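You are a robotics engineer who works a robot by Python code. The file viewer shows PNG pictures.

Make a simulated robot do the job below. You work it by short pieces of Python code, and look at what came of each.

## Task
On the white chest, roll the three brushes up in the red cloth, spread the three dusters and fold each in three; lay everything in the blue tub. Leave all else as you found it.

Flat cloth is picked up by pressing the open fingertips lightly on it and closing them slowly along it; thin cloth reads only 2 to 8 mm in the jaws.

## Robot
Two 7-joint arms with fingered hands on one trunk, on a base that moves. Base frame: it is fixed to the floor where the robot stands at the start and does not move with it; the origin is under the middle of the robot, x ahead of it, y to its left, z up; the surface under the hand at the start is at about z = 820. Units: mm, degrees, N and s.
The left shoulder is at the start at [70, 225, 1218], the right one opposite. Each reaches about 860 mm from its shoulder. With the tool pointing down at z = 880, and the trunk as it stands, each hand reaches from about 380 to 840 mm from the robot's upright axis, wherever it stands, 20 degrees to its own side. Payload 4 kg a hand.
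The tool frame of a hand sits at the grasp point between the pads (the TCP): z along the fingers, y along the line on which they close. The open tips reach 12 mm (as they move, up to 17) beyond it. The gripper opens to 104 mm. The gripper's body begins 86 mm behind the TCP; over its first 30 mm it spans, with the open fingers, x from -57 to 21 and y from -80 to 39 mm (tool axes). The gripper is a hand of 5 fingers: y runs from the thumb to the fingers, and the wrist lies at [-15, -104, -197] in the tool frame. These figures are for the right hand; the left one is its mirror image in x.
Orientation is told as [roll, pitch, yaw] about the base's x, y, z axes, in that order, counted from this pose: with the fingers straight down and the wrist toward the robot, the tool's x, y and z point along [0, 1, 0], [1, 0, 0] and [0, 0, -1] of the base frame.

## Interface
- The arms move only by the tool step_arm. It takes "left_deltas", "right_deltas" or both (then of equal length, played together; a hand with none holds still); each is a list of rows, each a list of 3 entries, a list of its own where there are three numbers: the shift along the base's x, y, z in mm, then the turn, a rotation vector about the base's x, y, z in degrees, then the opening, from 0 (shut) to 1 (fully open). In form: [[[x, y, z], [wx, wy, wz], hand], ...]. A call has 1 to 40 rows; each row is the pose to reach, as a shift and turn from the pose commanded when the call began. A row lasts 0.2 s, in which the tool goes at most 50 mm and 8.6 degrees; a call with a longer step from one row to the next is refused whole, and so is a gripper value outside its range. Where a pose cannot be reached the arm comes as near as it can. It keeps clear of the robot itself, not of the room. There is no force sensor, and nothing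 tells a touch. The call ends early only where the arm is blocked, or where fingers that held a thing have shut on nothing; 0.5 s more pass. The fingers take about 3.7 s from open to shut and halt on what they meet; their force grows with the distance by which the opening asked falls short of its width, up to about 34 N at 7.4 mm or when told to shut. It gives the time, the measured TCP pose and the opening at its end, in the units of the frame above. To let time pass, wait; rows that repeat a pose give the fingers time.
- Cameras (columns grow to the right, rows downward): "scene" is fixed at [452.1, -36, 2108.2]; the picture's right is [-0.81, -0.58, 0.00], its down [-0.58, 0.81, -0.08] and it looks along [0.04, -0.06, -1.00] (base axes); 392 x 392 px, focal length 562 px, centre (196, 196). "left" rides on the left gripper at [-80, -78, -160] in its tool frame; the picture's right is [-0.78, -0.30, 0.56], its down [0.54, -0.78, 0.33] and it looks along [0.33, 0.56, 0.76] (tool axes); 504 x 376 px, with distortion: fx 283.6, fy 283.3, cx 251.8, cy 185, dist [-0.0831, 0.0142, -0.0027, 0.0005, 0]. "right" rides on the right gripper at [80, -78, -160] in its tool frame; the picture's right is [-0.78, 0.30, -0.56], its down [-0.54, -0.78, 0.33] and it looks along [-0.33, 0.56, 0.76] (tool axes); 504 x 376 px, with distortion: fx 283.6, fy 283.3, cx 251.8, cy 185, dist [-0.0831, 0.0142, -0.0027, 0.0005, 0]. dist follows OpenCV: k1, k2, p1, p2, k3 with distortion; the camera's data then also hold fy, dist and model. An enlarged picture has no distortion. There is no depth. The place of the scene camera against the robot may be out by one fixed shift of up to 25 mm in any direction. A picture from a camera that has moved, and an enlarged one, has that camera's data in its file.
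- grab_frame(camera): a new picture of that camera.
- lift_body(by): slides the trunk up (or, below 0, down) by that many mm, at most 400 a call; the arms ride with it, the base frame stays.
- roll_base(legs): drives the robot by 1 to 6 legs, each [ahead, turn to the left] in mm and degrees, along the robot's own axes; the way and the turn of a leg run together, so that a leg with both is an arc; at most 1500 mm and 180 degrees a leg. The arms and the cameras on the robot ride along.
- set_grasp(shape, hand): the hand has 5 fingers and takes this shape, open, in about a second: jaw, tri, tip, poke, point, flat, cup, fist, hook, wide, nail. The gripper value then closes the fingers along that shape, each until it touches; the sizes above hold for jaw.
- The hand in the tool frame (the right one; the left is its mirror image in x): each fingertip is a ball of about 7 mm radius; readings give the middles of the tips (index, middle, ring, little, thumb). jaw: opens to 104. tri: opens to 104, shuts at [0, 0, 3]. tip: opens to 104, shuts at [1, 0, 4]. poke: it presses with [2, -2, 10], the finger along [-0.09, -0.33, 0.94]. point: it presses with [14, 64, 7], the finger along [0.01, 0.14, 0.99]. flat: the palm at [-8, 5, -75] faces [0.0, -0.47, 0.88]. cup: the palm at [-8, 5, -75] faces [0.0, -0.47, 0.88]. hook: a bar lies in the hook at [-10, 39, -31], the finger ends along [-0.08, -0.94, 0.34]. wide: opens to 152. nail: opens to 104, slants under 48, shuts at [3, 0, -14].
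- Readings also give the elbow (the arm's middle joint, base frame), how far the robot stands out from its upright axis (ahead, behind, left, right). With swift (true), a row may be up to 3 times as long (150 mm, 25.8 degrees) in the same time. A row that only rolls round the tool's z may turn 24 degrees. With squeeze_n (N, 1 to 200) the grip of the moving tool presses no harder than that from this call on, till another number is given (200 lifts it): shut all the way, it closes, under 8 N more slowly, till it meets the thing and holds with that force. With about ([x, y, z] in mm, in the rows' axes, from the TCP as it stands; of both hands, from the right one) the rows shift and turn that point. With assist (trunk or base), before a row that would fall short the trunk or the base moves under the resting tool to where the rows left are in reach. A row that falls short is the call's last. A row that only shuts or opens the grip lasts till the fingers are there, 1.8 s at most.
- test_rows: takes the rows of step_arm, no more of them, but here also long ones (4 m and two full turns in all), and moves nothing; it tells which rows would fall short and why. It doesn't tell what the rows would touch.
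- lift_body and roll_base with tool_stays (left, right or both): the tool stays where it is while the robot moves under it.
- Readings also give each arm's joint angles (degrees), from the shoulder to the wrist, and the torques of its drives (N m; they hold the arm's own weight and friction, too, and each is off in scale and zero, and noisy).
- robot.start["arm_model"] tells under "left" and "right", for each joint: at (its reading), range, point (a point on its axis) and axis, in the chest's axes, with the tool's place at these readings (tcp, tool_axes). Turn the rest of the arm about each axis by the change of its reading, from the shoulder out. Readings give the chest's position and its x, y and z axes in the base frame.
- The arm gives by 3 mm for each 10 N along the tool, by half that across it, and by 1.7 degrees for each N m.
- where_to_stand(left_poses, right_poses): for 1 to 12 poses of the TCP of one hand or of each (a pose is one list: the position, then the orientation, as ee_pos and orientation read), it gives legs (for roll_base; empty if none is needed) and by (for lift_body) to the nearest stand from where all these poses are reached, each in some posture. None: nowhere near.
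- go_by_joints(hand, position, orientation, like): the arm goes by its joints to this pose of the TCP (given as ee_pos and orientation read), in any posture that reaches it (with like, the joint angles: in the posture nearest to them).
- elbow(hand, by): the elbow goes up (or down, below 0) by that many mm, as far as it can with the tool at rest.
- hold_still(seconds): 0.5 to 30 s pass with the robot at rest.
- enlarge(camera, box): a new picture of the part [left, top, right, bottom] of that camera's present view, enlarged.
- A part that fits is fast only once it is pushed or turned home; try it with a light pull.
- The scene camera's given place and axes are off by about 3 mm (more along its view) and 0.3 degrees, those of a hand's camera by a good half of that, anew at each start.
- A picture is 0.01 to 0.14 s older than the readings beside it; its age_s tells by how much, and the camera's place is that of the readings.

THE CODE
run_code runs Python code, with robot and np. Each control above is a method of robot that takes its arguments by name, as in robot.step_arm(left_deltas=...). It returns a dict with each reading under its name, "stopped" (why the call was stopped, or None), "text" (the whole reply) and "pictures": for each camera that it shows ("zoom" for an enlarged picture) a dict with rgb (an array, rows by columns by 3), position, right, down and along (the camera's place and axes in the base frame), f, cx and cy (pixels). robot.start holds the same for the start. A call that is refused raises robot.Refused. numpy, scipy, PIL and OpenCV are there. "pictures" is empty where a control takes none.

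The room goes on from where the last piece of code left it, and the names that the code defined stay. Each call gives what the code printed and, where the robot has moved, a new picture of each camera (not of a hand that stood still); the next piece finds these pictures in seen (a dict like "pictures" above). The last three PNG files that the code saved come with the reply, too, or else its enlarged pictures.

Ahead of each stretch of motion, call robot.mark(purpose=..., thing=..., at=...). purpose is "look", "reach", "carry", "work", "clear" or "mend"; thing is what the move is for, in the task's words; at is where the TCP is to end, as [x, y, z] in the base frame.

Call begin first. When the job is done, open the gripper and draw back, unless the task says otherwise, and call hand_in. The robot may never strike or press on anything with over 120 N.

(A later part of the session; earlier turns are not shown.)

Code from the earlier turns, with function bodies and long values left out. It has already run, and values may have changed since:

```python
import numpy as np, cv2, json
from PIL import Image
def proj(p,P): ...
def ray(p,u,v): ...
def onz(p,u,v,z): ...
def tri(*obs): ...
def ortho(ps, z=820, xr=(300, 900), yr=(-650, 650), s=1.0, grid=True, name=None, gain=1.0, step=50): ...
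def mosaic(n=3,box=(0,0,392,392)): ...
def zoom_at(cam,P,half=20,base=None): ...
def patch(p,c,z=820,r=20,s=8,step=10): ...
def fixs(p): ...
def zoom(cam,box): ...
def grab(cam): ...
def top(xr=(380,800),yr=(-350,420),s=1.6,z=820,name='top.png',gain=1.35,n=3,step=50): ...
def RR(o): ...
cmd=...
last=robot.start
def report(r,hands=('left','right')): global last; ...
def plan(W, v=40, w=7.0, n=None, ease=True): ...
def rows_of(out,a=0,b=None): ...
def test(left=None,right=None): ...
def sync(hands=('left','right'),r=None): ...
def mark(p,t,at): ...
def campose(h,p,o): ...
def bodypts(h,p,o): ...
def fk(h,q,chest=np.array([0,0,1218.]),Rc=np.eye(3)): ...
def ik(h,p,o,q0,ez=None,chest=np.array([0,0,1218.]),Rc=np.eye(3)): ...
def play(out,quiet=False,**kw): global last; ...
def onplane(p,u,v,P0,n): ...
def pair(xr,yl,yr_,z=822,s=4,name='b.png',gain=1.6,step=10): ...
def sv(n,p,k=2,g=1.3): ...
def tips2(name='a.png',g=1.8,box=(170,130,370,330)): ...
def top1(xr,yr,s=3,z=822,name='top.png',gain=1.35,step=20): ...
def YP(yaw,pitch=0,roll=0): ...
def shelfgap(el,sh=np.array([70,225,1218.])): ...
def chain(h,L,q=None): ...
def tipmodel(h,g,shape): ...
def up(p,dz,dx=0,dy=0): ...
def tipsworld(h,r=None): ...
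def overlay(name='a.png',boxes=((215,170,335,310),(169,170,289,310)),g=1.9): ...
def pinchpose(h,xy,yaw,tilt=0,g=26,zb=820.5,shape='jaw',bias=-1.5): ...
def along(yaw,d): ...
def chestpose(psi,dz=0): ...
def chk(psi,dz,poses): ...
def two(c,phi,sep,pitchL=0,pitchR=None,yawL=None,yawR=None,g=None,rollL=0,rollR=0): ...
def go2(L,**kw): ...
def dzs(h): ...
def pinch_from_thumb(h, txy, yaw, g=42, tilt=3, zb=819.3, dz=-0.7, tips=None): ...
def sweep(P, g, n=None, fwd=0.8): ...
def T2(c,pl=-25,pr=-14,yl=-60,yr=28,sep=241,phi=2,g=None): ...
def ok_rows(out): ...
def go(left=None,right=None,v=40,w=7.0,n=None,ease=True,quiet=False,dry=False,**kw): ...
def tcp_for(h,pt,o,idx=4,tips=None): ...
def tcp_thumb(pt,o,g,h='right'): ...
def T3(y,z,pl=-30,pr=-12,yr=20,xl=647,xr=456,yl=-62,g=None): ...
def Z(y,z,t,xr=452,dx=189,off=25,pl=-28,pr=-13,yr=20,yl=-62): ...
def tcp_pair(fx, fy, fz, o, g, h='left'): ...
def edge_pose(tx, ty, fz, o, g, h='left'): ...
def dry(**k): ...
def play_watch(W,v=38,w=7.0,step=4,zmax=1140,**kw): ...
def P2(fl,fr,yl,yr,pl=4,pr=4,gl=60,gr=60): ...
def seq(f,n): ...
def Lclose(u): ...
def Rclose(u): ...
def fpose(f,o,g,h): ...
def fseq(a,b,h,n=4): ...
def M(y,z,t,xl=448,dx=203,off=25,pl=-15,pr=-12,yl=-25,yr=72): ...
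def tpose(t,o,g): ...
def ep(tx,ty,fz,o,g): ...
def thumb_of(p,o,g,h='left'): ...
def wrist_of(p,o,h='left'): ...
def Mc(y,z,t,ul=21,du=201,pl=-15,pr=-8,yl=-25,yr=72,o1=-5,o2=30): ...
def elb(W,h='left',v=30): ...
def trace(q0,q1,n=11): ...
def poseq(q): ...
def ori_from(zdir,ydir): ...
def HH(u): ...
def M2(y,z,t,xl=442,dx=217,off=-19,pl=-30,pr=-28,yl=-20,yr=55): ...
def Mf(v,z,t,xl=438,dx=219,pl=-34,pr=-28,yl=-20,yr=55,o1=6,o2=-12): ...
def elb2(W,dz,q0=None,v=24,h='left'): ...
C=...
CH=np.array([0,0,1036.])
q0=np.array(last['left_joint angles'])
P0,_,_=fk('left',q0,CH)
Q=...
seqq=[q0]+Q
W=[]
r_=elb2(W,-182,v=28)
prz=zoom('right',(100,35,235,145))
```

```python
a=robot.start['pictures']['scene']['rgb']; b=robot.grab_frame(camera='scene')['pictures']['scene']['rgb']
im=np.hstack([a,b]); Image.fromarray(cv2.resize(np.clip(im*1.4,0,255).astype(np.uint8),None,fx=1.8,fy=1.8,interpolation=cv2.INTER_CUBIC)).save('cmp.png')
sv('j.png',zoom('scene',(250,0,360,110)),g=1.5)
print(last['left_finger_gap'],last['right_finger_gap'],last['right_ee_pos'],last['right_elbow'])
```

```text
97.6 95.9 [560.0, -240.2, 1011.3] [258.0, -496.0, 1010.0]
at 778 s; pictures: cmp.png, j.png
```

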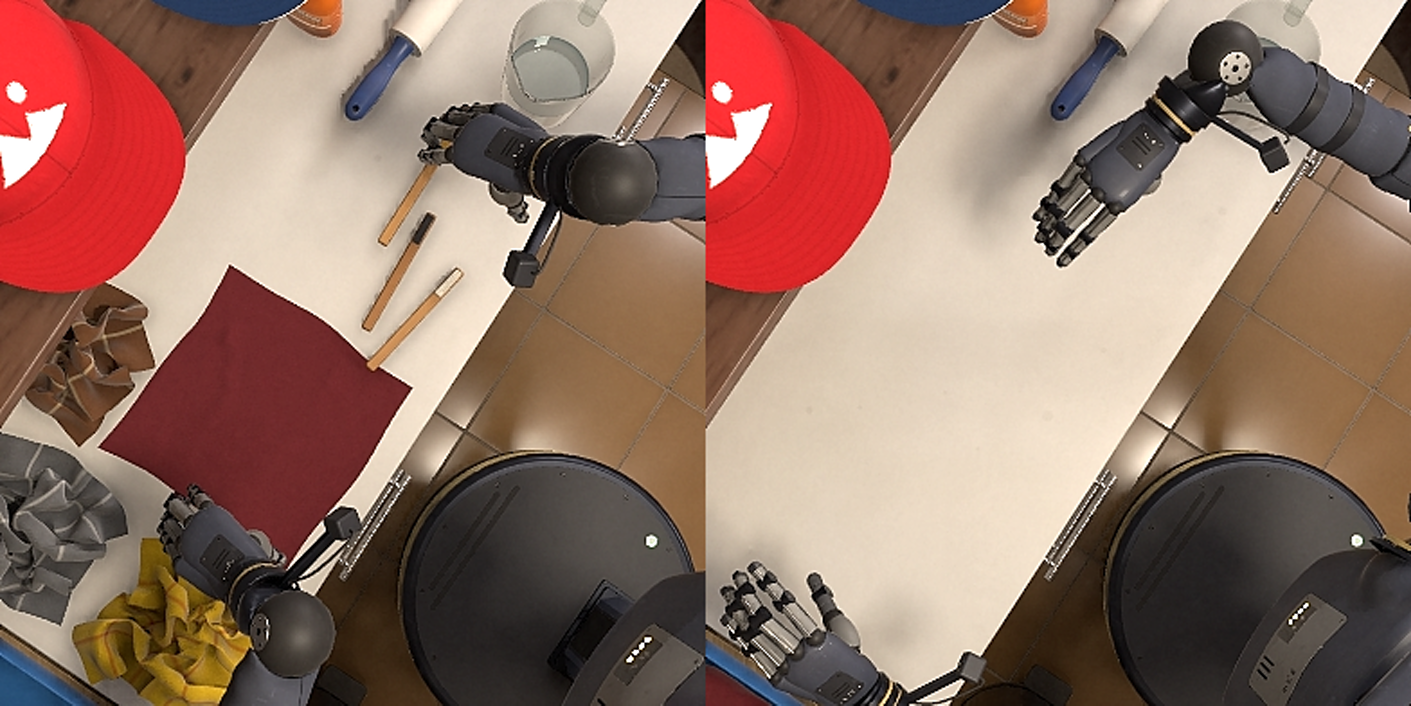

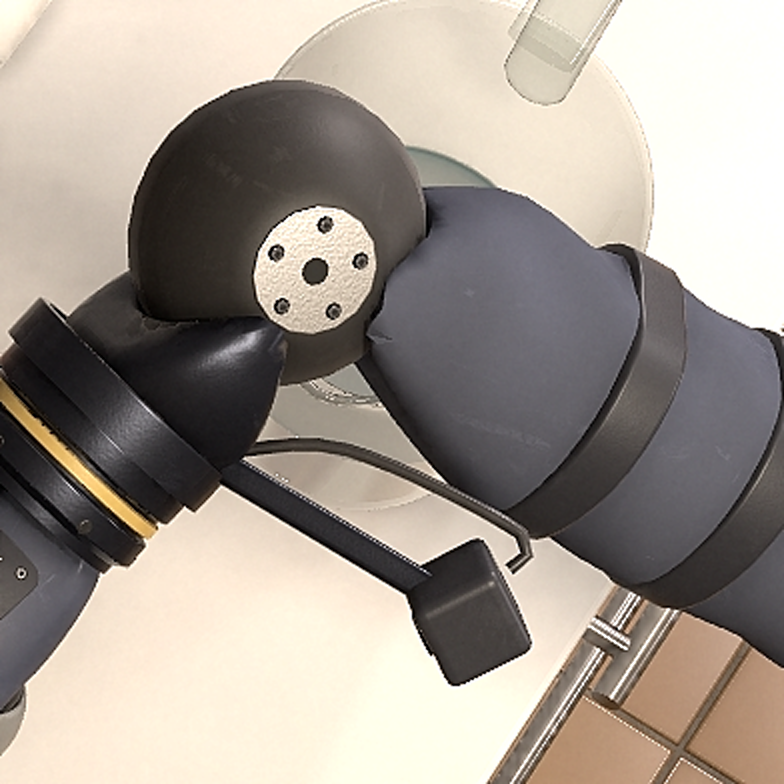

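Request:
hand_in()

```text
Handed in.
```

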